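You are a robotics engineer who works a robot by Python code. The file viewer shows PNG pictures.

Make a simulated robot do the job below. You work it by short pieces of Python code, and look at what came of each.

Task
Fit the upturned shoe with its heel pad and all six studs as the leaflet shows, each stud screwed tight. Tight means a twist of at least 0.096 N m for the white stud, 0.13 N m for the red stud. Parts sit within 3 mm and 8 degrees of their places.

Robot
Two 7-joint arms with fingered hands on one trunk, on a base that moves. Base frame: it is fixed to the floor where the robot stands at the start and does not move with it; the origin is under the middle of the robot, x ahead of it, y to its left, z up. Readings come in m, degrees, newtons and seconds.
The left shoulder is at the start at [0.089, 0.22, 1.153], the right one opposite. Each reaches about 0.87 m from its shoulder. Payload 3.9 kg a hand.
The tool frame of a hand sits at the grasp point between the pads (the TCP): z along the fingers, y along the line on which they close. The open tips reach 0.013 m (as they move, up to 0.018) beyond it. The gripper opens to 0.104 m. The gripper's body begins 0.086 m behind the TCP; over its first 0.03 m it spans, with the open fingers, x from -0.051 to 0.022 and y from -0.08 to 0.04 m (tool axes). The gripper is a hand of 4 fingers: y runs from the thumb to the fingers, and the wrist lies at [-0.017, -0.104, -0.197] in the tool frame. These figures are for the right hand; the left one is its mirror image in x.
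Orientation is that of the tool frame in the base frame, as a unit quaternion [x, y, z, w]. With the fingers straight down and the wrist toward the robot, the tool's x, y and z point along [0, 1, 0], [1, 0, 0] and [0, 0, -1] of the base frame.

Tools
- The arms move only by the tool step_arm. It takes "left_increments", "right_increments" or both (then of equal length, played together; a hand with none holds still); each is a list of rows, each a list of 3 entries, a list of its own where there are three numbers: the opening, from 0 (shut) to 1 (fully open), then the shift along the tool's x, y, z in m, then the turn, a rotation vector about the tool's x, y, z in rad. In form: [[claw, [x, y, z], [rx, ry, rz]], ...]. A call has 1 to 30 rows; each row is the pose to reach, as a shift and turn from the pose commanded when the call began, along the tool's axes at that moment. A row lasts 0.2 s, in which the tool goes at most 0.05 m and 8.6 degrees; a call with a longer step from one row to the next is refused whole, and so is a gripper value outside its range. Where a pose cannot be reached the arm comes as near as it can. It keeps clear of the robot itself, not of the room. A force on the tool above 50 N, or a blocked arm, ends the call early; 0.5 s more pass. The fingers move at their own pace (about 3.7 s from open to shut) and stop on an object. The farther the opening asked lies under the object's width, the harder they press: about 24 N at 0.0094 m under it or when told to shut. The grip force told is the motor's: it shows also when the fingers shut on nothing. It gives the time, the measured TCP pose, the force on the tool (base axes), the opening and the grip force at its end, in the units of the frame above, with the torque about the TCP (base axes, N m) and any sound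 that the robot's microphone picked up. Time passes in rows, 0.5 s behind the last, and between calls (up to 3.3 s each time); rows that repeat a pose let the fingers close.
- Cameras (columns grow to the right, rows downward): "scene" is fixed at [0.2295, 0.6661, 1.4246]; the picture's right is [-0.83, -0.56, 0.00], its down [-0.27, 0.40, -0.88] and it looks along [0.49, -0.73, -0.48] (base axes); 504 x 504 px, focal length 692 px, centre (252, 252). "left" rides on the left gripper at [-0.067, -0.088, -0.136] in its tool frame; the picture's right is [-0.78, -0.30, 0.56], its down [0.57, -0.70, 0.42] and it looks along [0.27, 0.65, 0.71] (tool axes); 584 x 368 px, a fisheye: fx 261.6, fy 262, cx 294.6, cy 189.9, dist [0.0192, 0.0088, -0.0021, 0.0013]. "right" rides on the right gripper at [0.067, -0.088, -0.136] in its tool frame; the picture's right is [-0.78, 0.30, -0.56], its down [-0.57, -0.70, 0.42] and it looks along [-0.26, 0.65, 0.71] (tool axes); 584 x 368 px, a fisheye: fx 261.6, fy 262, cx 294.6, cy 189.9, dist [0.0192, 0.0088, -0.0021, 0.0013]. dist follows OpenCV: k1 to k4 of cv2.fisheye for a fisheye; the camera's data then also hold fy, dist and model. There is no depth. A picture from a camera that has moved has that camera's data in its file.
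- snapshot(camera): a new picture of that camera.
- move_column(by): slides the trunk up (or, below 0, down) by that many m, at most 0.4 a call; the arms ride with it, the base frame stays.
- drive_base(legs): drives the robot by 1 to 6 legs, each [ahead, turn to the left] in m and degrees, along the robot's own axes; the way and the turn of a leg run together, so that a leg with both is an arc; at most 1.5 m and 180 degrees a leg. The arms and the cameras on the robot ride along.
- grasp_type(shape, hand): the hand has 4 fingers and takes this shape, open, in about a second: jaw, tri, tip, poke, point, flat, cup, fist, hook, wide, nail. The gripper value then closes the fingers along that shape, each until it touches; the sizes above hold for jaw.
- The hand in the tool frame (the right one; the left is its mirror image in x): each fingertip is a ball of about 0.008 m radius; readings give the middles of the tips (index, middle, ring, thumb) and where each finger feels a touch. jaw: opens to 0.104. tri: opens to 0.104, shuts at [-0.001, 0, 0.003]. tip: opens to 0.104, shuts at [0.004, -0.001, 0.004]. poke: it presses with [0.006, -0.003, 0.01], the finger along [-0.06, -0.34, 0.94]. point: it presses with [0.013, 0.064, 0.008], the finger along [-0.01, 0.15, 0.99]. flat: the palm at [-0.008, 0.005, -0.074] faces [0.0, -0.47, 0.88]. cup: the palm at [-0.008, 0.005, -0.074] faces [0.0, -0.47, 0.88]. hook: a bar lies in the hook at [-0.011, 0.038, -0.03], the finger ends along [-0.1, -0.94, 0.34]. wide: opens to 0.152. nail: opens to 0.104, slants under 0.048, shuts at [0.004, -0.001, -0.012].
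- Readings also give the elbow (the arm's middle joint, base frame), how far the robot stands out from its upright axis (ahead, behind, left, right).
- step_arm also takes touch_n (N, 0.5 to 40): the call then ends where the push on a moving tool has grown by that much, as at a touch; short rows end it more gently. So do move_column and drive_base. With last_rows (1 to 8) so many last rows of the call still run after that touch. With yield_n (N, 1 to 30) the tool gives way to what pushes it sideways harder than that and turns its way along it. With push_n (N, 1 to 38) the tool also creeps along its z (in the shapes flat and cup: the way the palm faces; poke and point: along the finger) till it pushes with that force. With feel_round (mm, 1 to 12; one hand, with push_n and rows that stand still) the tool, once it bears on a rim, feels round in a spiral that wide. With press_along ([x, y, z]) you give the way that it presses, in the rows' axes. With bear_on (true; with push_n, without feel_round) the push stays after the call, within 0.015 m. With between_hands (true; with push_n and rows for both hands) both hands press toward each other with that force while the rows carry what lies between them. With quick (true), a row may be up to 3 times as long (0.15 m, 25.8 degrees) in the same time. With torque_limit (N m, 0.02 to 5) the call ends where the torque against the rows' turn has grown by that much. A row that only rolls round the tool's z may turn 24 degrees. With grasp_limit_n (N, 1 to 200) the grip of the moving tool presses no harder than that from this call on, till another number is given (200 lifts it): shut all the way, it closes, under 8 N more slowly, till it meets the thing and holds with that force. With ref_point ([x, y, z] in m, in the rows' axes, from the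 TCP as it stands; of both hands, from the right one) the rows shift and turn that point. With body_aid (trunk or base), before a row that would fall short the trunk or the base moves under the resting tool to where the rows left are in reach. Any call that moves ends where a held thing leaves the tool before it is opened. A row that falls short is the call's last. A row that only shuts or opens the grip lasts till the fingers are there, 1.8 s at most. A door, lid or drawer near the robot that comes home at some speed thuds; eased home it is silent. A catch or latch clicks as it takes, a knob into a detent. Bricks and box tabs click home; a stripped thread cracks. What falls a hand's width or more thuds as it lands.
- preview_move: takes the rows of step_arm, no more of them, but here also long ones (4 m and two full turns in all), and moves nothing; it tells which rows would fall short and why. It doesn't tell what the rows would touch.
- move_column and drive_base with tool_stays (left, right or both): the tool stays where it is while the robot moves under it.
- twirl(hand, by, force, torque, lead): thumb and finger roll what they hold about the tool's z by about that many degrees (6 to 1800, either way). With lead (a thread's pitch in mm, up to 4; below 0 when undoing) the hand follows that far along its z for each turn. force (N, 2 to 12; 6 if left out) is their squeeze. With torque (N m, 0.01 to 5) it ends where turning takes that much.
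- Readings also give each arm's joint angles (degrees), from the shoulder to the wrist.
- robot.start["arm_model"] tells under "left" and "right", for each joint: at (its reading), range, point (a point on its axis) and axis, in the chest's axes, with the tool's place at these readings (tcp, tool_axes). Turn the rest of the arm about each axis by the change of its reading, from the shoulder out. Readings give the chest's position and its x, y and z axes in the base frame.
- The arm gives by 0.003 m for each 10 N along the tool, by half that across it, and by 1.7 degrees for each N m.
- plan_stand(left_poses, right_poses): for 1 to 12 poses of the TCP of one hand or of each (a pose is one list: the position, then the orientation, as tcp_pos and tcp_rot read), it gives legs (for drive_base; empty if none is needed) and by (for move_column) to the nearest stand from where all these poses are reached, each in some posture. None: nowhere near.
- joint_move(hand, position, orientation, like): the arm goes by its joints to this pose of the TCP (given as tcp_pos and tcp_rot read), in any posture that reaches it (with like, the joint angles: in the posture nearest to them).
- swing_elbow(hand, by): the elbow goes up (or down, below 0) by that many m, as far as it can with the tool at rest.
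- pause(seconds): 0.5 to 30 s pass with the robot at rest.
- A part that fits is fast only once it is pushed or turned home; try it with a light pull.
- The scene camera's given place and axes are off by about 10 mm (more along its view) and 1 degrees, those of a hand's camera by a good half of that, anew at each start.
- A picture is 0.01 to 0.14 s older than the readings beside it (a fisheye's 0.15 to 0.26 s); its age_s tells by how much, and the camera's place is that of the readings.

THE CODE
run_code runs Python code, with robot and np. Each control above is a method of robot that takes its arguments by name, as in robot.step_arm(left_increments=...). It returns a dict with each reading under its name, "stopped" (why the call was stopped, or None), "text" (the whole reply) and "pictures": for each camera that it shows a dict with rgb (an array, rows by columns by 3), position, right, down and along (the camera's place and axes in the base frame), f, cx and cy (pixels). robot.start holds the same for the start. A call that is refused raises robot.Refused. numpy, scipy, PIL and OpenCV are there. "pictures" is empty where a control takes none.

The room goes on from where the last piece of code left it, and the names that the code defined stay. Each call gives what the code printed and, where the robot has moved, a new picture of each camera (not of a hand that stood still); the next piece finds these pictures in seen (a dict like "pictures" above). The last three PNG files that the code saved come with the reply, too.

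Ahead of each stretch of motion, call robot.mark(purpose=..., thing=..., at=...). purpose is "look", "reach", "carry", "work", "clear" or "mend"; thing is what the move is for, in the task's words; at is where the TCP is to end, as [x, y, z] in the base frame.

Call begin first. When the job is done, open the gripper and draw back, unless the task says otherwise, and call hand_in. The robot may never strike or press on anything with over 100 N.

Request:
begin()

```text
The code runs in /workdir/runs/start0.
t: 0.0
left_tcp_pos: [0.4472, 0.2374, 1.1876]
left_tcp_rot: [0.707, 0.707, -0.001, -0.001]
left_wrist_force: [-0.4, 0.8, -0.7]
left_torque: [0.0, 0.0, -0.01]
left_finger_gap: 0.1037
left_gripper_force: 0.0
left_shape: jaw
left_fingertips: [[-0.0125, 0.0587, 0.0034], [0.0108, 0.0599, 0.004], [0.0352, 0.0595, -0.0002], [-0.0002, -0.0598, 0.0012]]
left_joint angles: [64.4, 100.7, -24.2, 115.4, -82.3, 87.9, -141.3]
left_elbow: [0.1405, 0.4913, 1.2443]
right_tcp_pos: [0.5355, -0.1888, 1.1343]
right_tcp_rot: [0.707, 0.707, 0.0, 0.0]
right_wrist_force: [0.1, -0.4, 1.0]
right_torque: [0.03, -0.02, 0.01]
right_finger_gap: 0.1036
right_gripper_force: 0.2
right_shape: jaw
right_fingertips: [[0.0118, 0.0592, 0.0027], [-0.0106, 0.0598, 0.0041], [-0.0354, 0.0595, 0.0], [-0.0002, -0.0605, 0.0015]]
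right_joint angles: [63.6, 71.4, -24.8, 106.2, -107.7, 96.3, -139.1]
right_elbow: [0.2618, -0.4536, 1.1655]
trunk travel left (down, up): [-0.595, 0.345]
robot x, y, heading: [-0.0029, -0.0039, 0.1]
stands out: [0.614, 0.235, 0.563, 0.531]
chest position: [-0.0002, 0.0003, 1.1419]
chest axes: [[1.0, 0.0, -0.0002], [0.0, 1.0, 0.0], [0.0002, 0.0, 1.0]]
at 0 s; pictures: scene, right, left
```

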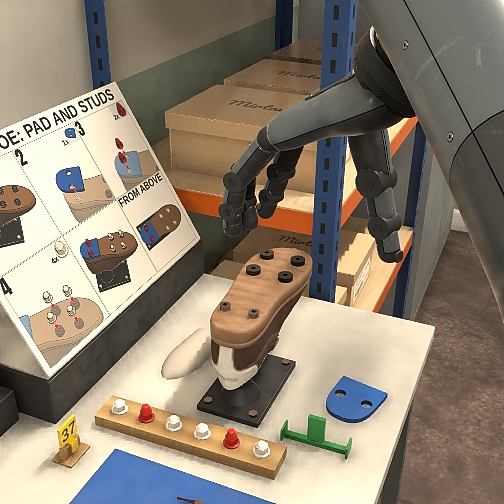

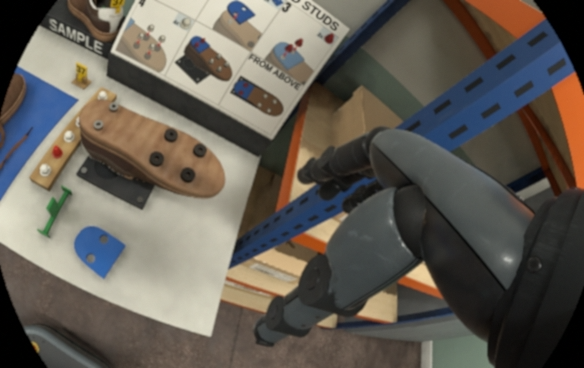

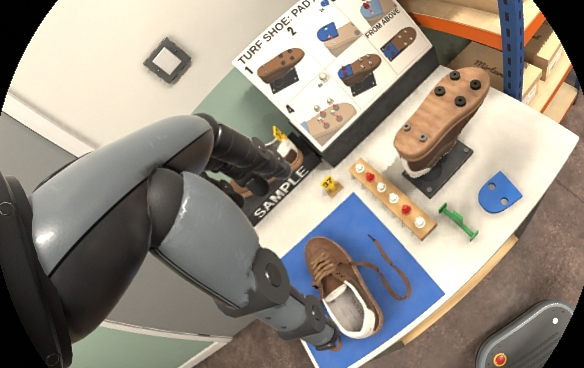

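```python
from PIL import Image
import cv2, json
S=robot.start
print(S.keys())
for k,p in S['pictures'].items():
    print(k,{a:b for a,b in p.items() if a!='rgb'})
print(S['arm_model'])
def crop(p,box,scale,name):
    im=Image.fromarray(np.asarray(p['rgb']).astype(np.uint8)).crop(box)
    im=im.resize((int(im.width*scale),int(im.height*scale)),Image.LANCZOS); im.save(name)
P0=S['pictures']
crop(P0['scene'],(0,70,220,390),4,'a.png')
crop(P0['left'],(220,0,450,170),5,'b.png')
crop(P0['right'],(90,0,360,150),5,'c.png')
```

```text
dict_keys(['stopped', 'text', 't', 'left_tcp_pos', 'left_tcp_rot', 'left_wrist_force', 'left_torque', 'left_finger_gap', 'left_gripper_force', 'left_shape', 'left_fingertips', 'left_joint angles', 'left_elbow', 'right_tcp_pos', 'right_tcp_rot', 'right_wrist_force', 'right_torque', 'right_finger_gap', 'right_gripper_force', 'right_shape', 'right_fingertips', 'right_joint angles', 'right_elbow', 'trunk travel left (down, up)', 'robot x, y, heading', 'stands out', 'chest position', 'chest axes', 'pictures', 'arm_model'])
scene {'position': array([0.2295, 0.6661, 1.4246]), 'right': array([-0.8288, -0.5596,  0.    ]), 'down': array([-0.2691,  0.3985, -0.8768]), 'along': array([ 0.4906, -0.7267, -0.4809]), 'f': 692.4, 'cx': 252.0, 'cy': 252.0, 'age_s': 0.024}
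right {'position': array([ 0.448 , -0.1213,  1.2715]), 'right': array([ 0.2973, -0.7757,  0.5567]), 'down': array([-0.7019, -0.5729, -0.4234]), 'along': array([ 0.6473, -0.2648, -0.7147]), 'f': 261.6, 'cx': 294.6, 'cy': 189.9, 'fy': 262.0, 'dist': array([ 0.0192,  0.0088, -0.0021,  0.0013]), 'model': 'fisheye', 'age_s': 0.184}
left {'position': array([0.3578, 0.1687, 1.3238]), 'right': array([-0.2967, -0.7757, -0.5571]), 'down': array([-0.7014,  0.5729, -0.424 ]), 'along': array([ 0.648 ,  0.265 , -0.7141]), 'f': 261.6, 'cx': 294.6, 'cy': 189.9, 'fy': 262.0, 'dist': array([ 0.0192,  0.0088, -0.0021,  0.0013]), 'model': 'fisheye', 'age_s': 0.248}
{'left': {'at': [64.4, 100.74, -24.22, 115.35, -82.32, 87.88, -141.29], 'range': [[-66.0, 170.0], [-23.0, 147.0], [-147.0, 147.0], [2.0, 144.0], [-164.0, 164.0], [-115.0, 115.0], [-172.0, 172.0]], 'point': [[0.0698, 0.1535, 0.0001], [0.0883, 0.2196, 0.0112], [0.0971, 0.3032, 0.0327], [0.1403, 0.4912, 0.1007], [0.2231, 0.446, 0.1631], [0.3418, 0.2531, 0.2418], [0.3749, 0.2531, 0.1979]], 'axis': [[0.0, -0.9553, -0.2955], [0.432, -0.2665, 0.8616], [-0.1012, -0.9636, -0.2473], [0.6401, 0.1272, -0.7577], [-0.6449, 0.625, -0.4399], [0.4994, 0.7803, 0.3766], [-0.602, -0.0001, 0.7985]], 'slides': [False, False, False, False, False, False, False], 'tcp': [0.4463, 0.2363, 0.0453], 'tool_axes': [[0.0, 1.0, 0.0001], [1.0, 0.0, 0.0002], [0.0002, 0.0001, -1.0]]}, 'right': {'at': [63.63, 71.44, -24.85, 106.21, -107.71, 96.27, -139.11], 'range': [[-66.0, 170.0], [-23.0, 147.0], [-147.0, 147.0], [2.0, 144.0], [-164.0, 164.0], [-115.0, 115.0], [-172.0, 172.0]], 'point': [[0.0698, -0.1536, 0.0001], [0.0882, -0.2197, 0.011], [0.1336, -0.2936, 0.0103], [0.2607, -0.4533, 0.0253], [0.3398, -0.4031, 0.0886], [0.4314, -0.2057, 0.1894], [0.4645, -0.2057,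 0.1455]], 'axis': [[0.0, -0.9553, 0.2955], [-0.444, -0.2647, -0.856], [0.5235, -0.852, -0.008], [-0.4733, -0.2986, 0.8287], [0.5342, 0.6508, 0.5396], [-0.5232, 0.7558, -0.3936], [0.6016, 0.0005, -0.7988]], 'slides': [False, False, False, False, False, False, False], 'tcp': [0.5358, -0.1888, -0.0071], 'tool_axes': [[-0.0004, 1.0, 0.0003], [1.0, 0.0004, -0.0002], [-0.0002, 0.0003, -1.0]]}}
at 0 s; pictures: a.png, b.png, c.png
```

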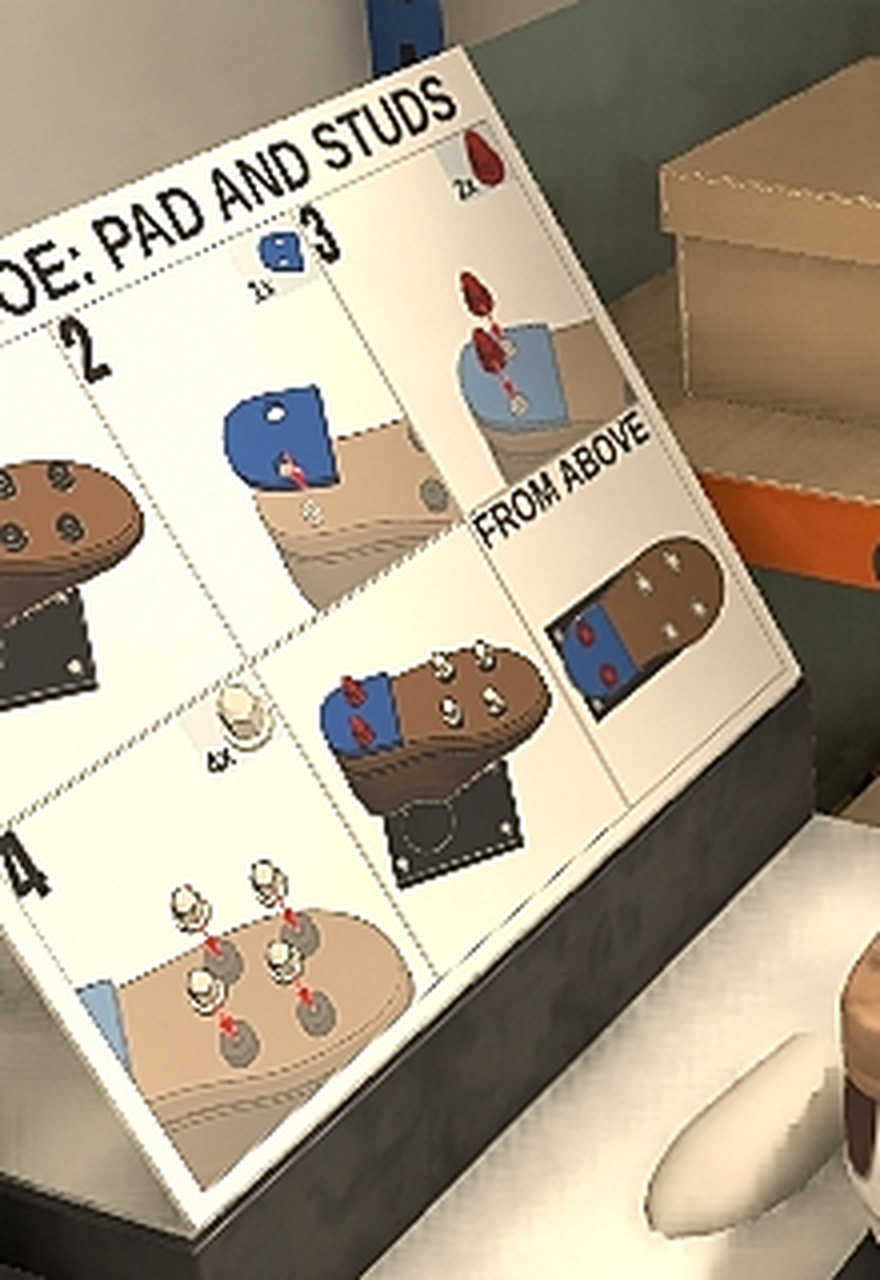

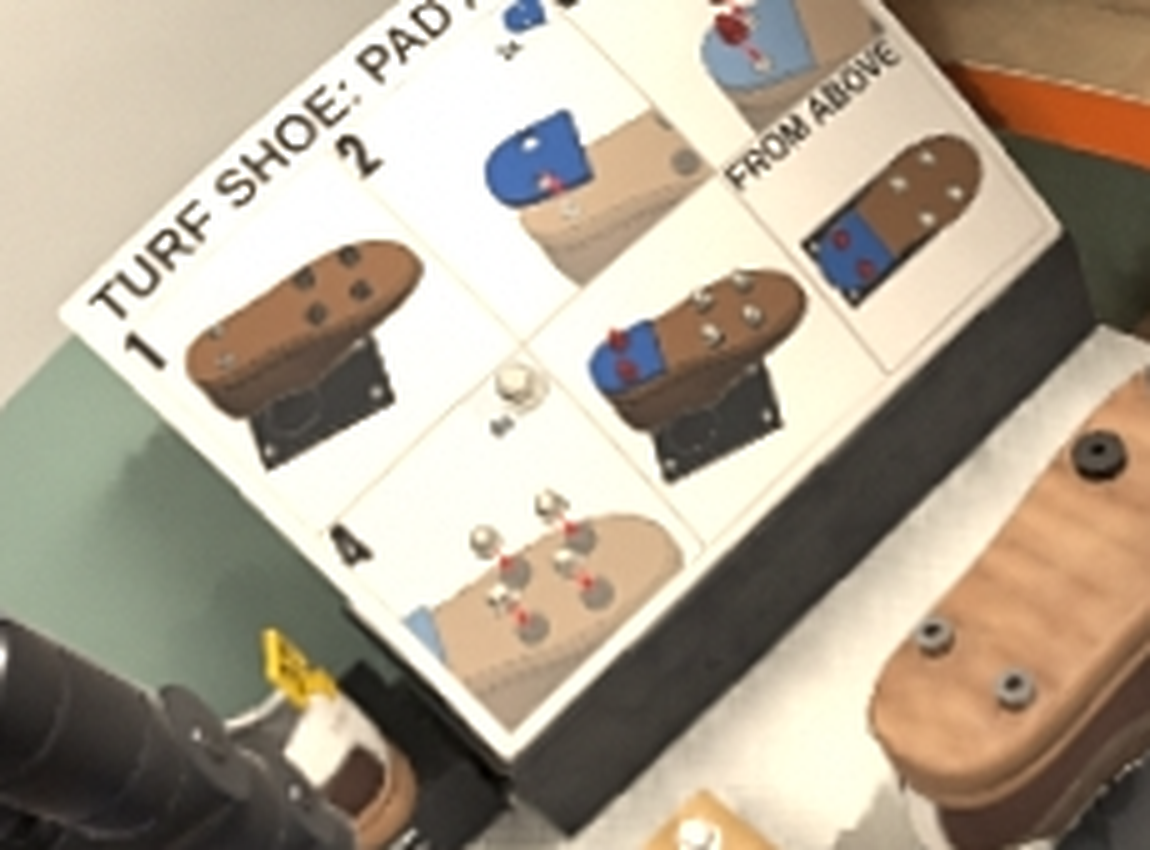

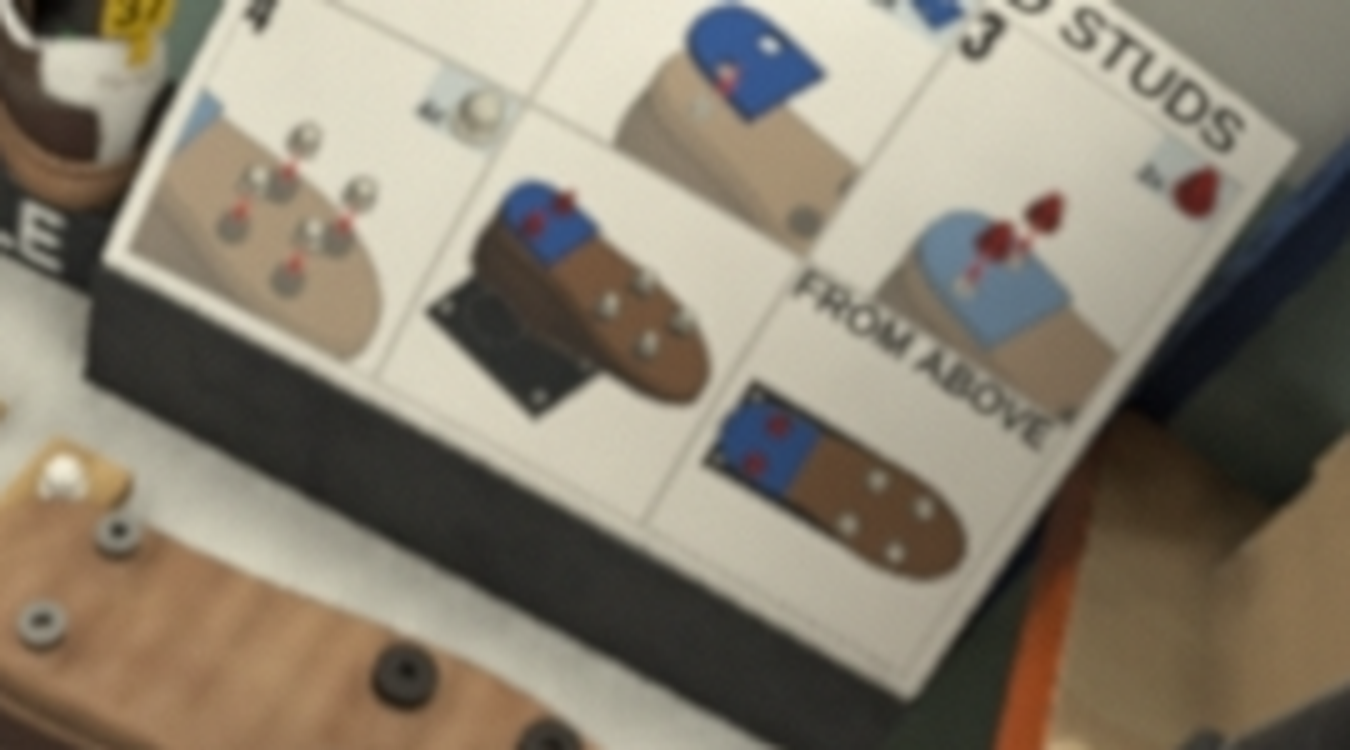

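```python
def avg(cam,n=6):
    ps=[robot.snapshot(camera=cam)['pictures'][cam] for i in range(n)]
    p=dict(ps[-1]); p['rgb']=np.mean([np.asarray(q['rgb'],float) for q in ps],0)
    return p
A0={c:avg(c,4) for c in ['scene','left','right']}
crop(A0['scene'],(80,230,410,500),4,'a.png')
crop(A0['left'],(330,50,550,260),5,'b.png')
crop(A0['right'],(10,70,240,300),5,'c.png')
r=robot.snapshot(camera='scene');print(r['text'])
```

```text
taken
at 0 s; pictures: a.png, b.png, c.png
```

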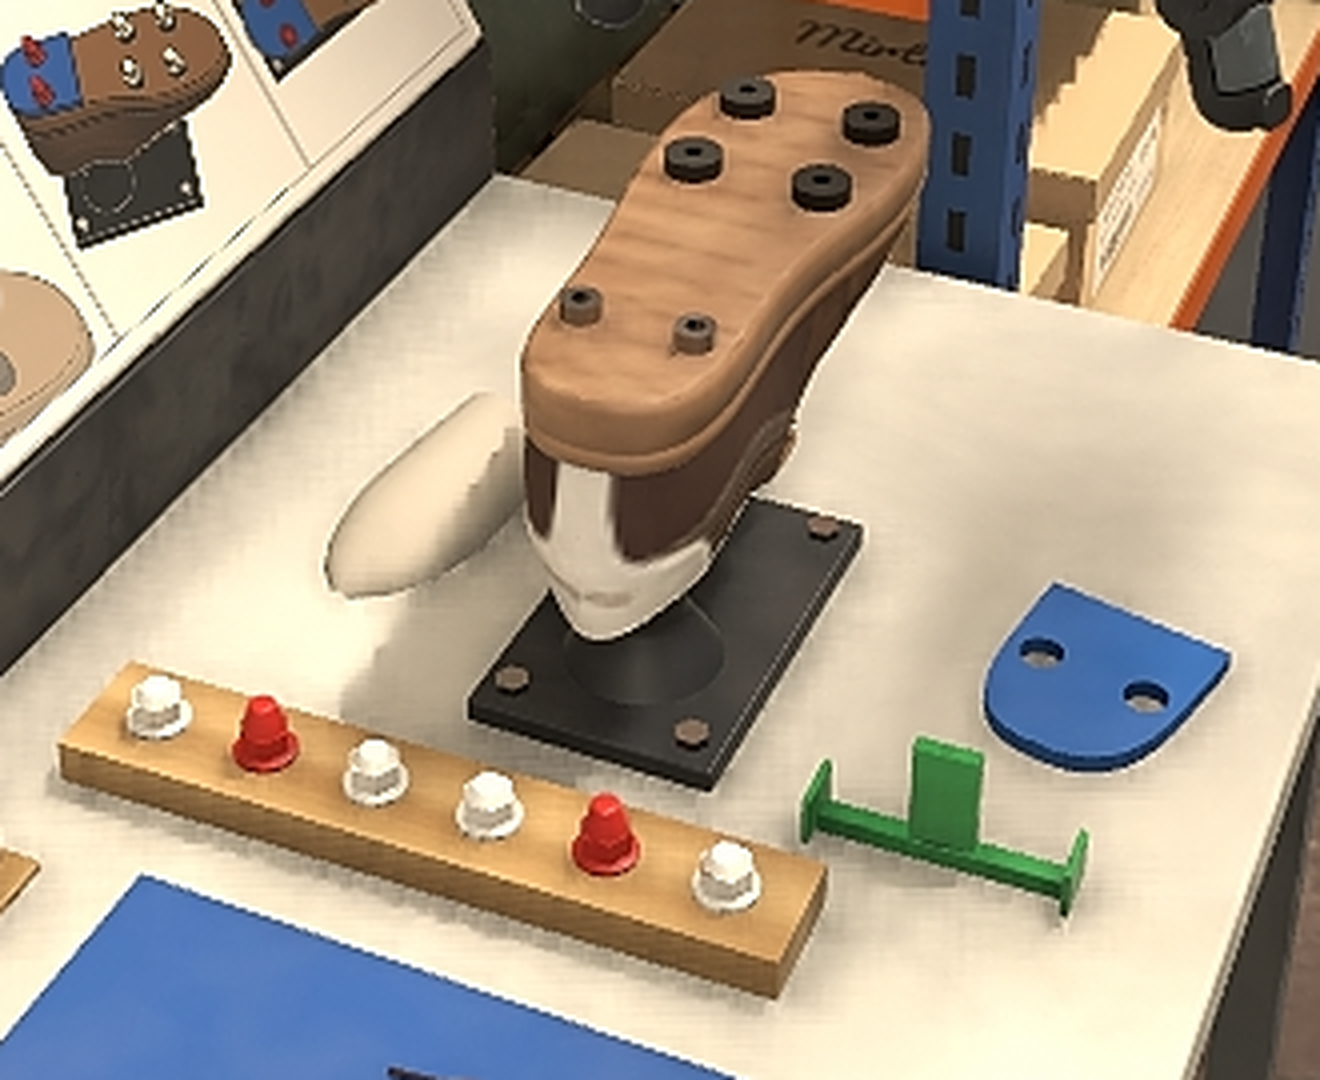

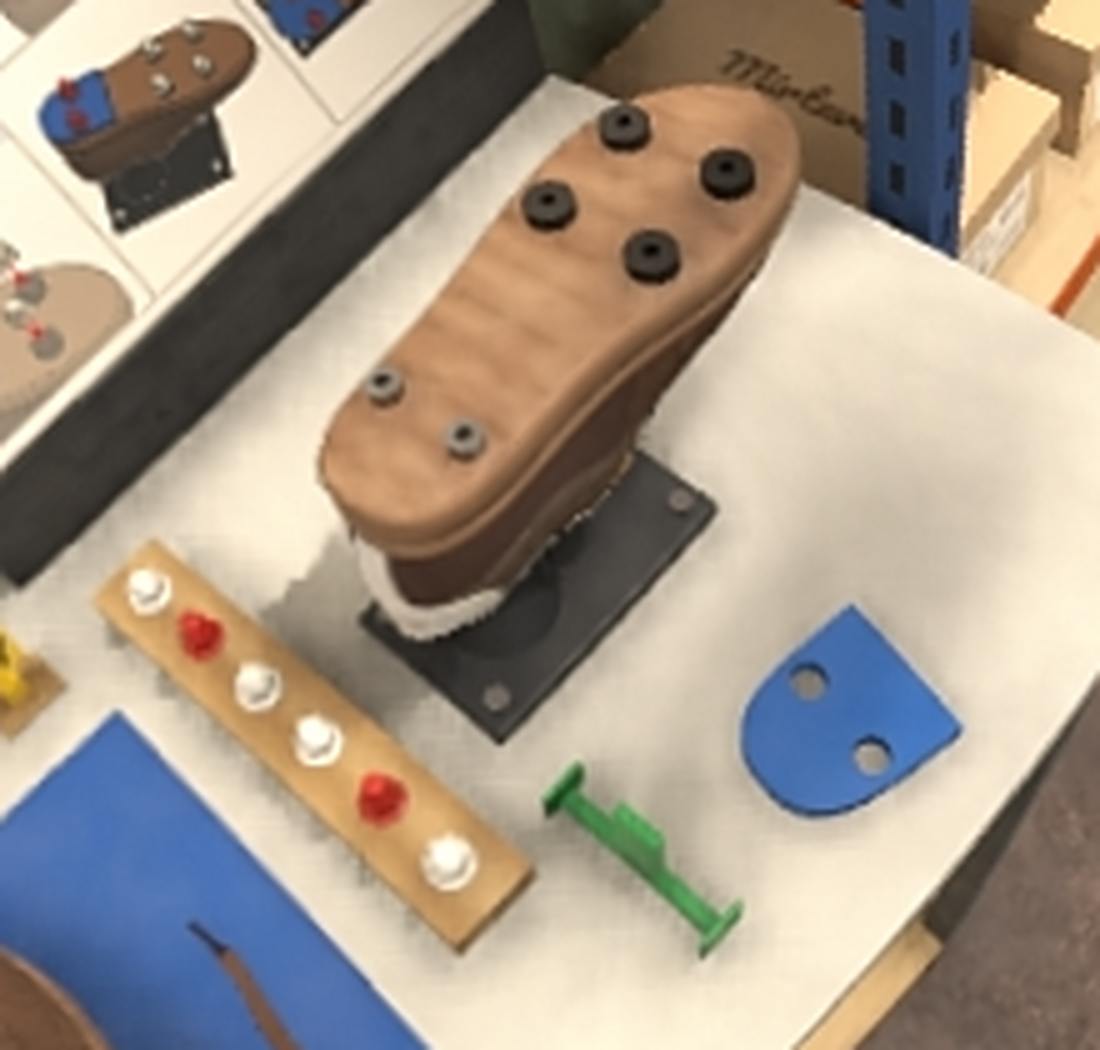

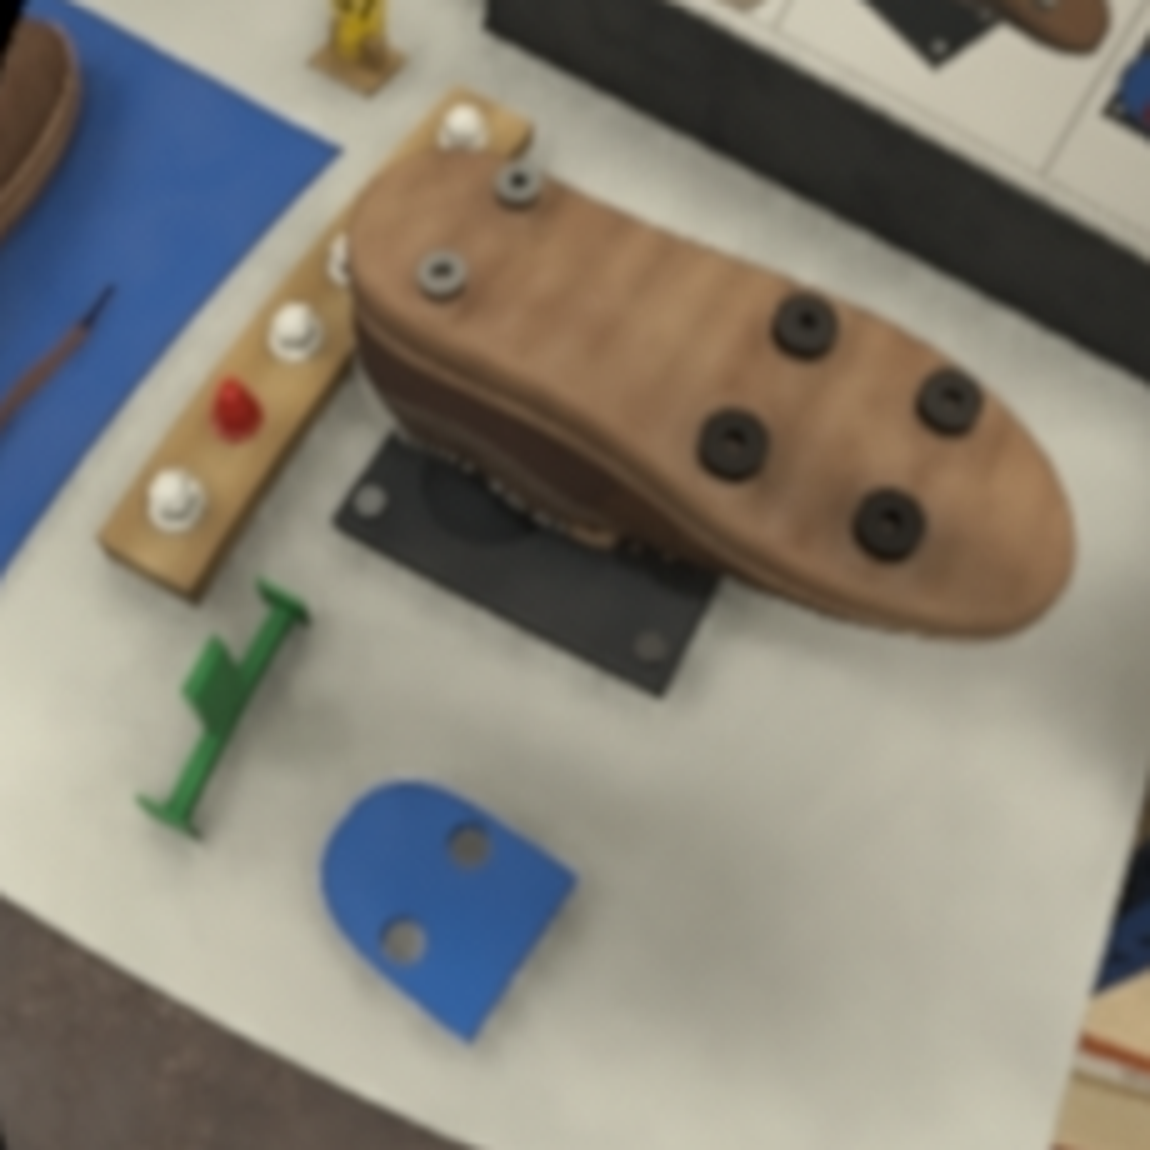

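```python
from scipy.spatial.transform import Rotation as Rot
from scipy.optimize import least_squares
np.set_printoptions(precision=4,suppress=True,linewidth=160)
def camR(p): 
    R=np.stack([p['right'],p['down'],p['along']],1)
    u,s,vt=np.linalg.svd(R); return u@vt
def proj_c(p,Xc):
    Xc=np.atleast_2d(Xc)
    if p.get('model')=='fisheye':
        r=np.hypot(Xc[:,0],Xc[:,1]); th=np.arctan2(r,Xc[:,2]); k=p['dist']
        td=th*(1+k[0]*th**2+k[1]*th**4+k[2]*th**6+k[3]*th**8)
        s=td/np.maximum(r,1e-12)
        return np.stack([p['f']*Xc[:,0]*s+p['cx'],p['fy']*Xc[:,1]*s+p['cy']],1)
    return np.stack([p['f']*Xc[:,0]/Xc[:,2]+p['cx'],p['f']*Xc[:,1]/Xc[:,2]+p['cy']],1)
def proj(p,X): return proj_c(p,(np.atleast_2d(X)-p['position'])@camR(p))
def ray_c(p,uv):
    if p.get('model')=='fisheye':
        x=(uv[0]-p['cx'])/p['f'];y=(uv[1]-p['cy'])/p['fy'];td=np.hypot(x,y);th=td;k=p['dist']
        for i in range(20): th=td/(1+k[0]*th**2+k[1]*th**4+k[2]*th**6+k[3]*th**8)
        d=np.array([np.sin(th)*x/td,np.sin(th)*y/td,np.cos(th)])
    else:
        d=np.array([(uv[0]-p['cx'])/p['f'],(uv[1]-p['cy'])/p['f'],1]);d/=np.linalg.norm(d)
    return d
def ray(p,uv): return camR(p)@ray_c(p,uv)
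def tri(obs):
    A=np.zeros((3,3));b=np.zeros(3)
    for p,uv in obs:
        d=ray(p,uv);M=np.eye(3)-np.outer(d,d);A+=M;b+=M@p['position']
    X=np.linalg.solve(A,b)
    return X,[np.round(proj(p,X)[0]-uv,1) for p,uv in obs]
def onz(p,uv,z):
    d=ray(p,uv);return p['position']+d*(z-p['position'][2])/d[2]
sc=lambda x,y:np.array([80+x/4,230+y/4]); lf=lambda x,y:np.array([330+x/5,50+y/5]); rt=lambda x,y:np.array([10+x/5,70+y/5])
F0={
'sFF':dict(scene=sc(748,91),left=lf(624,122),right=rt(951,398)),
'sFN':dict(scene=sc(871,116),left=lf(728,167),right=rt(890,521)),
'sMF':dict(scene=sc(694,153),left=lf(548,200),right=rt(806,321)),
'sMN':dict(scene=sc(822,181),left=lf(651,250),right=rt(733,439)),
'sHF':dict(scene=sc(580,296),left=lf(381,382),right=rt(519,181)),
'sHN':dict(scene=sc(694,326),left=lf(463,434),right=rt(441,270)),
'pF':dict(scene=sc(1041,652),left=lf(808,681),right=rt(469,846)),
'pN':dict(scene=sc(1146,696),left=lf(872,755),right=rt(403,941)),
'pcF':dict(scene=sc(1057,584),left=lf(852,604),right=rt(578,878)),
'pcN':dict(scene=sc(1230,655),left=lf(961,727),right=rt(470,1043)),
'b1':dict(scene=sc(690,732),left=lf(497,697),right=rt(370,499)),
'b2':dict(scene=sc(822,526),left=lf(680,499),right=rt(650,646)),
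'W1':dict(scene=sc(157,686),left=lf(143,585),right=rt(462,116)),
'R1':dict(scene=sc(264,703),left=lf(193,627)),
'W2':dict(scene=sc(375,750),left=lf(254,681)),
'W3':dict(scene=sc(489,783),left=lf(314,735),right=rt(291,322)),
'R2':dict(scene=sc(605,801),left=lf(376,793),right=rt(229,390)),
'W4':dict(scene=sc(728,852),left=lf(448,859),right=rt(170,490)),
'rk1':dict(scene=sc(828,869),left=lf(534,874),right=rt(190,590)),
'rk2':dict(scene=sc(778,962),left=lf(458,946),right=rt(101,541)),
}
for k,v in F0.items():
    print(k,*tri([(A0[c],uv) for c,uv in v.items()]))
```

```text
sFF [ 0.6968 -0.0798  0.9448] [array([ 5.8, -2.4]), array([-5.1,  3.1]), array([3.2, 1.1])]
sFN [ 0.649  -0.0889  0.945 ] [array([ 6.8, -2.2]), array([-5.8,  3.1]), array([3.6, 0.7])]
sMF [ 0.6871 -0.0295  0.9457] [array([ 5.7, -2.2]), array([-4.9,  3. ]), array([3.2, 1. ])]
sMN [ 0.6394 -0.0384  0.9459] [array([ 6.5, -2.2]), array([-5.5,  3. ]), array([3.5, 0.7])]
sHF [0.664  0.0708 0.9471] [array([ 5.6, -1. ]), array([-4.2,  2.2]), array([3.1, 0.4])]
sHN [0.6243 0.0637 0.947 ] [array([ 6.4, -1.2]), array([-4.8,  2.3]), array([3.5, 0.3])]
pF [ 0.531  -0.0184  0.8014] [array([9.3, 0. ]), array([-5.5,  0.1]), array([ 2.4, -0.6])]
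pN [ 0.4908 -0.0184  0.8018] [array([10.1, -0.1]), array([-5.8, -0.3]), array([ 2.3, -0.7])]
pcF [ 0.5448 -0.0563  0.8001] [array([ 8.7, -0.5]), array([-5.6,  0.5]), array([ 2.5, -0.3])]
pcN [ 0.4765 -0.0557  0.8005] [array([10.3, -0.4]), array([-5.9, -0.3]), array([ 2.2, -0.8])]
b1 [0.605  0.091  0.8094] [array([7.6, 0.3]), array([-4.7,  0.6]), array([2.6, 0. ])]
b2 [ 0.6283 -0.0296  0.8071] [array([ 7.3, -0.7]), array([-5.1,  1.3]), array([2.7, 0.4])]
W1 [0.7497 0.1882 0.8274] [array([5.3, 0.9]), array([-3.3,  0.6]), array([2. , 0.4])]
R1 [0.7211 0.1736 0.8199] [array([3.4, 3.2]), array([-1.7, -1.9])]
W2 [0.6819 0.165  0.8134] [array([3.9, 3.2]), array([-1.9, -2.1])]
W3 [0.6322 0.1629 0.8262] [array([7.3, 1.8]), array([-3.7,  0.1]), array([ 2.3, -0.7])]
R2 [0.5928 0.1551 0.8325] [array([8.2, 2.5]), array([-4.3, -1. ]), array([ 1.9, -0.4])]
W4 [0.5535 0.1461 0.8264] [array([8.9, 2.2]), array([-4.3, -0.9]), array([ 2.1, -0.8])]
rk1 [0.534  0.1204 0.8102] [array([8.6, 1.6]), array([-4.6, -1.1]), array([ 1.7, -0.2])]
rk2 [0.5259 0.1613 0.8111] [array([9.1, 1.9]), array([-4.2, -0.8]), array([ 2.1, -0.9])]
at 0 s; pictures: none, as the robot has not moved
```

```python
from PIL import ImageDraw
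from scipy import ndimage as ndi
def darkc(p,uv,r=2.5):
    g=np.asarray(p['rgb'],float).mean(2)
    uv=np.array(uv,float)
    o=np.arange(-r,r+1e-6,0.25);X,Y=np.meshgrid(o,o);m=(X**2+Y**2)<=r*r
    for i in range(10):
        v=ndi.map_coordinates(g,[uv[1]-.5+Y,uv[0]-.5+X],order=3)
        lo=v[m].min();hi=np.percentile(v[m],75)
        w=np.clip(lo+0.7*(hi-lo)-v,0,None)*m
        uv=uv+np.array([(w*X).sum(),(w*Y).sum()])/w.sum()
    return uv
for k in ['sFF','sFN','sMF','sMN','sHF','sHN']:
    for c in F0[k]:
        n=darkc(A0[c],F0[k][c],2.5);print(k,c,n-F0[k][c]);F0[k][c]=n
VIEWS={}  # name->(cam,pic,{feat:(uv,sig)})
sig0={k:(0.25 if k[0]=='s' else 0.5) for k in F0}
for k in ['W1','R1','W2','W3','R2','W4']: sig0[k]=0.9
for c in A0: VIEWS[c+'0']=(c,A0[c],{k:(v[c],sig0[k]) for k,v in F0.items() if c in v})
CAL={c:np.zeros(6) for c in A0}
def corr(p,d):
    q=dict(p);R=camR(p);q['position']=np.array(p['position'])+R@d[:3];R2=R@Rot.from_rotvec(d[3:]).as_matrix()
    q['right'],q['down'],q['along']=R2.T;return q
EXTRA=[]
def bundle(verbose=True,pn=(0.0003,0.0012)):
    global PTS,VC
    names=sorted({k for v in VIEWS.values() for k in v[2] if sum(k in w[2] for w in VIEWS.values())>1})
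    X0=np.array([tri([(corr(v[1],CAL[v[0]]),v[2][k][0]) for v in VIEWS.values() if k in v[2]])[0] for k in names])
    cams=['scene','left','right'];vs=[n for n in VIEWS if VIEWS[n][0]!='scene']
    x0=np.r_[np.concatenate([CAL[c] for c in cams]),np.zeros(6*len(vs)),X0.ravel()]
    def un(x):
        cal={c:x[6*i:6*i+6] for i,c in enumerate(cams)};dv={n:x[18+6*i:24+6*i] for i,n in enumerate(vs)}
        return cal,dv,dict(zip(names,x[18+6*len(vs):].reshape(-1,3)))
    def res(x,rep=False):
        cal,dv,P=un(x);r=[];vc={}
        for n,(c,p,o) in VIEWS.items():
            q=corr(p,cal[c])
            if n in dv: q=corr(q,dv[n]);r+=[dv[n][:3]/pn[0],dv[n][3:]/pn[1]]
            vc[n]=q
            ks=[k for k in o if k in P]
            if not ks: continue
            e=proj(q,np.array([P[k] for k in ks]))-np.array([o[k][0] for k in ks])
            if rep: print(n,'rms',np.sqrt((e**2).mean()).round(2),{k:np.round(a,1).tolist() for k,a in zip(ks,e) if np.abs(a).max()>2*o[k][1]})
            r.append((e/np.array([o[k][1] for k in ks])[:,None]).ravel())
        r+=[cal['scene'][:3]/np.array([.007,.007,.012]),cal['scene'][3:]/0.012]
        for c in ['left','right']: r+=[cal[c][:3]/0.0045,cal[c][3:]/0.007]
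        for f in EXTRA: r.append(np.atleast_1d(f(P,vc)))
        return (np.concatenate(r),vc) if rep else np.concatenate(r)
    s=least_squares(res,x0,x_scale=0.001,loss='soft_l1',f_scale=2)
    cal,dv,PTS=un(s.x);CAL.update(cal);_,VC=res(s.x,True)
    sd=np.sqrt(np.diag(np.linalg.inv(s.jac.T@s.jac)));sdP=un(sd)
    if verbose:
        for c in cams: print(c,cal[c],sdP[0][c])
        for k in names: print(k,PTS[k],sdP[2][k])
def level(P,vc):
    z=[P[k][2] for k in ['sFF','sFN','sMF','sMN']]
    return np.r_[(np.array(z)-np.mean(z)),P['sHF'][2]-P['sHN'][2],P['b1'][2]-P['b2'][2],P['W1'][2]-P['W4'][2],P['W2'][2]-P['W4'][2],P['W3'][2]-P['W4'][2],P['R1'][2]-P['R2'][2],P['pF'][2]-P['pN'][2],P['pF'][2]-P['pcN'][2],P['pF'][2]-P['pcF'][2]]/0.0002
EXTRA.append(level)
bundle()
def Tof(r,h): return np.array(r[h+'_tcp_pos']),Rot.from_quat(r[h+'_tcp_rot']).as_matrix()
def show(p,box,scale,name,pts=[],curves=[]):
    im=Image.fromarray(np.clip(np.asarray(p['rgb']),0,255).astype(np.uint8)).crop(box)
    im=im.resize((int(im.width*scale),int(im.height*scale)),Image.BICUBIC);d=ImageDraw.Draw(im)
    for X in pts:
        u=(proj(p,X)[0]-box[:2])*scale;d.line([u[0]-4,u[1],u[0]+4,u[1]],fill=(0,255,0));d.line([u[0],u[1]-4,u[0],u[1]+4],fill=(0,255,0))
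    for C in curves:
        u=(proj(p,C)-box[:2])*scale;d.line([tuple(a) for a in u],fill=(255,0,255))
    if name: im.save(name)
    return im
def ball(p,X,r=0.008):
    d=X-p['position'];d/=np.linalg.norm(d);a=np.cross(d,[0,0,1.]);a/=np.linalg.norm(a);b=np.cross(d,a);t=np.linspace(0,2*np.pi,40)
    return X+r*(np.outer(np.cos(t),a)+np.outer(np.sin(t),b))
def tips(r,h):
    t,R=Tof(r,h);return t+np.array(r[h+'_fingertips'])@R.T
q=VC['scene0'];show(q,(200,150,420,280),5,'a.png',curves=[ball(q,X) for X in tips(S,'right')])
q=VC['right0'];show(q,(230,130,420,360),4,'b.png',curves=[ball(q,X) for X in tips(S,'right')])
q=VC['left0'];show(q,(190,130,380,365),4,'c.png',curves=[ball(q,X) for X in tips(S,'left')])
```

```text
sFF scene [-0.0401 -0.4025]
sFF left [ 0.0593 -0.2002]
sFF right [ 0.5517 -0.5605]
sFN scene [ 0.0648 -0.059 ]
sFN left [-0.2734  0.0126]
sFN right [ 0.6685 -0.858 ]
sMF scene [-0.0852 -0.2857]
sMF left [ 0.0341 -0.1195]
sMF right [ 0.3795 -0.1288]
sMN scene [-0.0729 -0.3022]
sMN left [0.0535 0.0777]
sMN right [ 0.6392 -0.6768]
sHF scene [-0.1479  0.2498]
sHF left [ 0.1467 -0.3454]
sHF right [-0.0453 -0.0674]
sHN scene [ 0.0547 -0.2576]
sHN left [ 0.1064 -0.1085]
sHN right [0.2176 0.0479]
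scene0 rms 0.2 {}
left0 rms 0.36 {}
right0 rms 0.21 {}
scene [ 0.0061 -0.0041 -0.0108  0.0079  0.0096 -0.0097] [0.0053 0.0047 0.0097 0.0045 0.0055 0.0048]
left [ 0.001   0.0009  0.0073  0.0025 -0.0061 -0.005 ] [0.0034 0.0034 0.0039 0.0049 0.0052 0.0048]
right [ 0.0017 -0.0006 -0.0025 -0.0032 -0.002   0.0074] [0.0039 0.0035 0.0038 0.0049 0.0057 0.0047]
R1 [0.7008 0.1766 0.8473] [0.0063 0.0044 0.0077]
R2 [0.5866 0.152  0.8473] [0.0049 0.0041 0.0077]
W1 [0.7402 0.1846 0.8411] [0.0068 0.0045 0.0077]
W2 [0.6632 0.1682 0.8411] [0.0058 0.0043 0.0077]
W3 [0.6248 0.1599 0.8411] [0.0053 0.0042 0.0077]
W4 [0.5479 0.1433 0.8411] [0.0045 0.004  0.0077]
b1 [0.5976 0.0898 0.8251] [0.005  0.0039 0.008 ]
b2 [ 0.6192 -0.0275  0.8251] [0.0053 0.0042 0.008 ]
pF [ 0.5249 -0.0169  0.8186] [0.0045 0.004  0.008 ]
pN [ 0.4857 -0.0169  0.8186] [0.0042 0.004  0.008 ]
pcF [ 0.5378 -0.0535  0.8185] [0.0046 0.0043 0.008 ]
pcN [ 0.4714 -0.053   0.8185] [0.0041 0.0043 0.008 ]
rk1 [0.5283 0.1183 0.8258] [0.0044 0.0039 0.0079]
rk2 [0.5207 0.1585 0.8257] [0.0043 0.004  0.0079]
sFF [ 0.6861 -0.0769  0.9601] [0.0058 0.0043 0.0061]
sFN [ 0.6397 -0.0854  0.9601] [0.0053 0.0043 0.0061]
sHF [0.6553 0.0697 0.9599] [0.0053 0.0037 0.006 ]
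sHN [0.6165 0.0625 0.9599] [0.0049 0.0036 0.006 ]
sMF [ 0.677  -0.0281  0.96  ] [0.0057 0.004  0.0061]
sMN [ 0.6308 -0.0368  0.9601] [0.0051 0.0039 0.0061]
at 0 s; pictures: a.png, b.png, c.png
```

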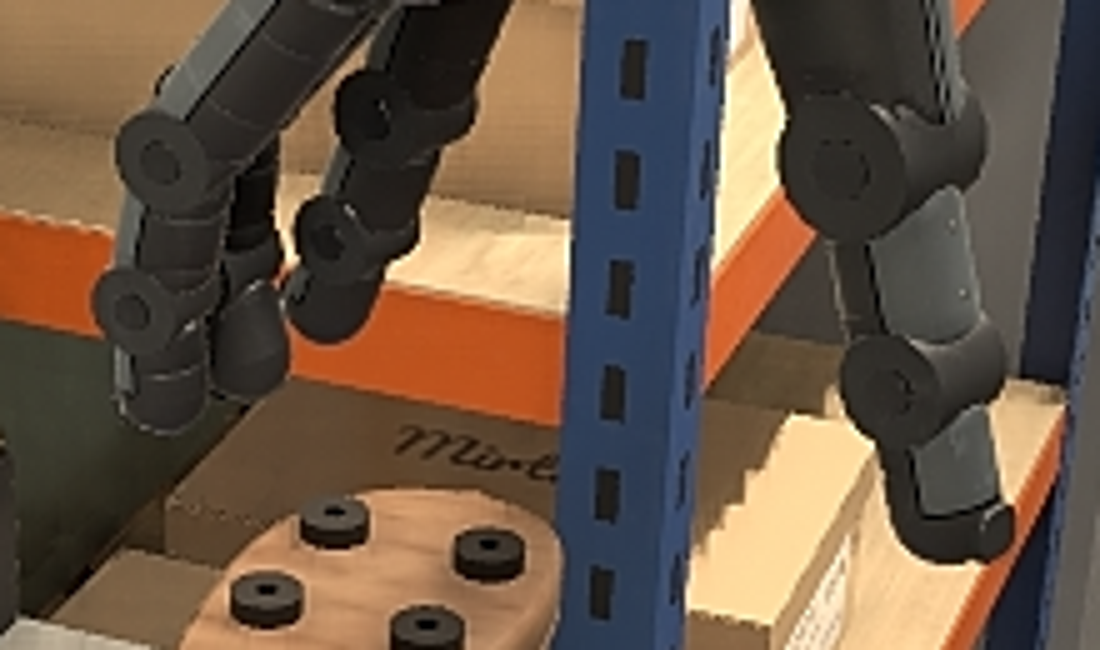

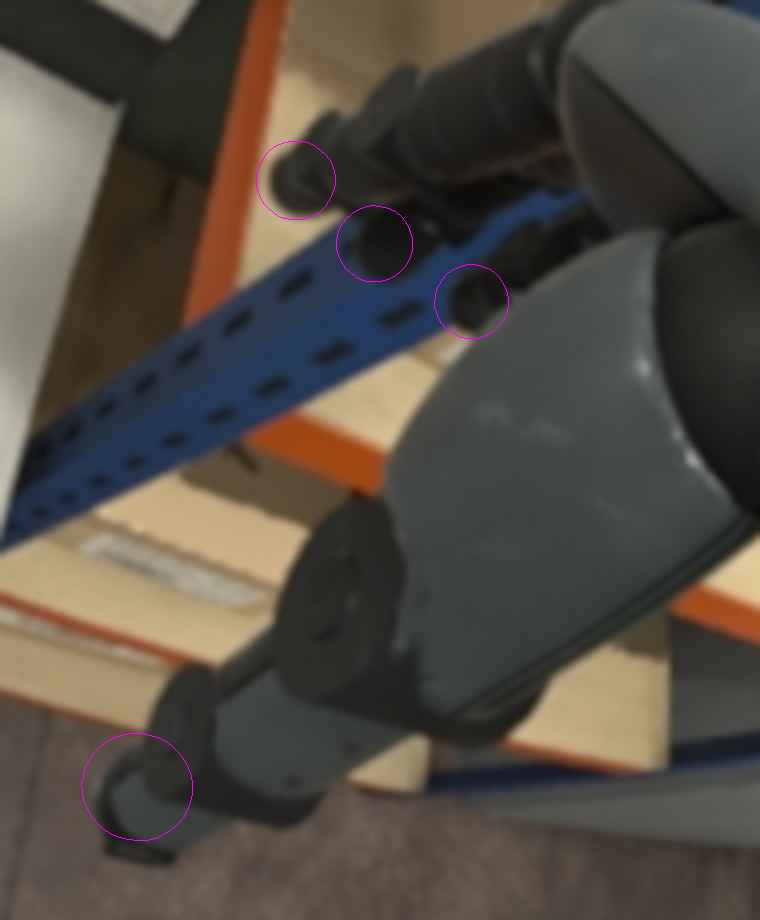

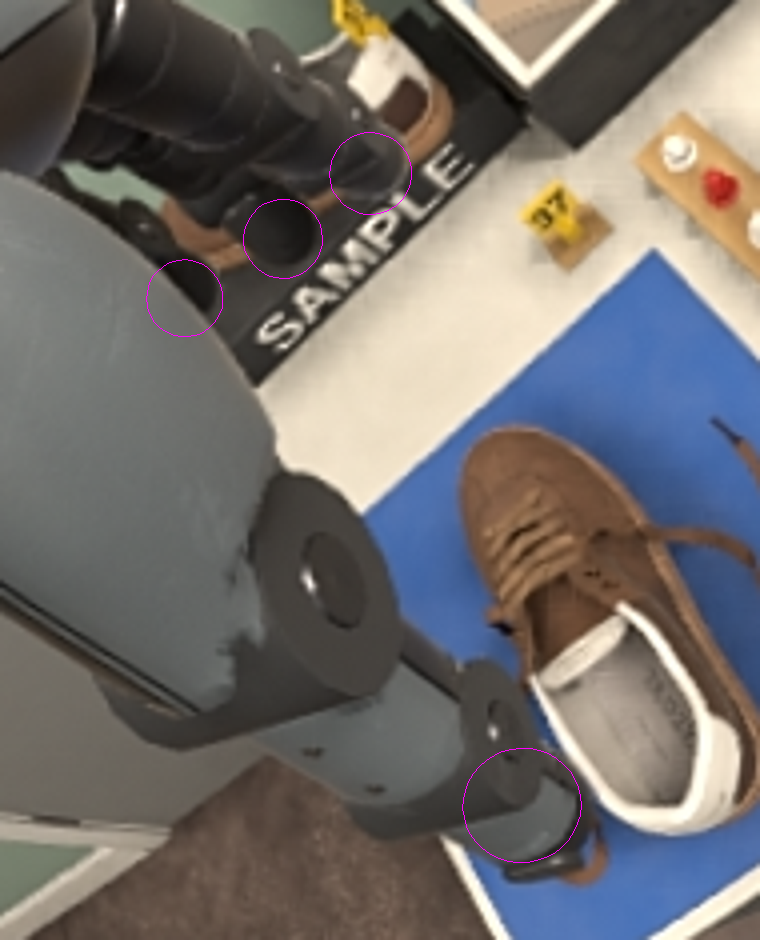

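```python
def ortho(p,c,half,z,res=0.0002):
    n=int(2*half/res);o=(np.arange(n)+.5)*res-half
    Y,X=np.meshgrid(c[1]-o,c[0]-o)   # rows: -x, cols: -y
    uv=proj(p,np.c_[X.ravel(),Y.ravel(),np.full(X.size,z)])-.5
    return cv2.remap(np.clip(np.asarray(p['rgb']),0,255).astype(np.uint8),uv[:,0].reshape(n,n).astype(np.float32),uv[:,1].reshape(n,n).astype(np.float32),cv2.INTER_CUBIC)
def grid(im,c,half,res=0.0002,step=0.01):
    im=Image.fromarray(im);d=ImageDraw.Draw(im)
    for x in np.arange(np.ceil((c[0]-half)/step),(c[0]+half)/step)*step:
        r=(c[0]+half-x)/res;d.line([0,r,im.width,r],fill=(255,255,0));d.text((0,r),'%.3f'%x,fill=(255,0,0))
    for y in np.arange(np.ceil((c[1]-half)/step),(c[1]+half)/step)*step:
        r=(c[1]+half-y)/res;d.line([r,0,r,im.height],fill=(255,255,0));d.text((r,0),'%.3f'%y,fill=(255,0,0))
    return np.array(im)
c=(0.505,-0.018)
Image.fromarray(np.hstack([grid(ortho(VC[n],c,0.05,0.8186),c,0.05) for n in VC])).save('a.png')
c=(0.636,0.066)
Image.fromarray(np.hstack([grid(ortho(VC[n],c,0.05,0.954),c,0.05) for n in VC])).save('b.png')
q=VC['scene0'];show(q,(200,150,420,280),5,'c.png',curves=[ball(q,X) for X in tips(S,'left')])
print(proj(q,PTS['pcN']),proj(q,PTS['pcN']-[0,0,.006]))
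```

```text
[[387.5665 393.6964]] [[387.1018 397.1349]]
at 0 s; pictures: a.png, b.png, c.png
```

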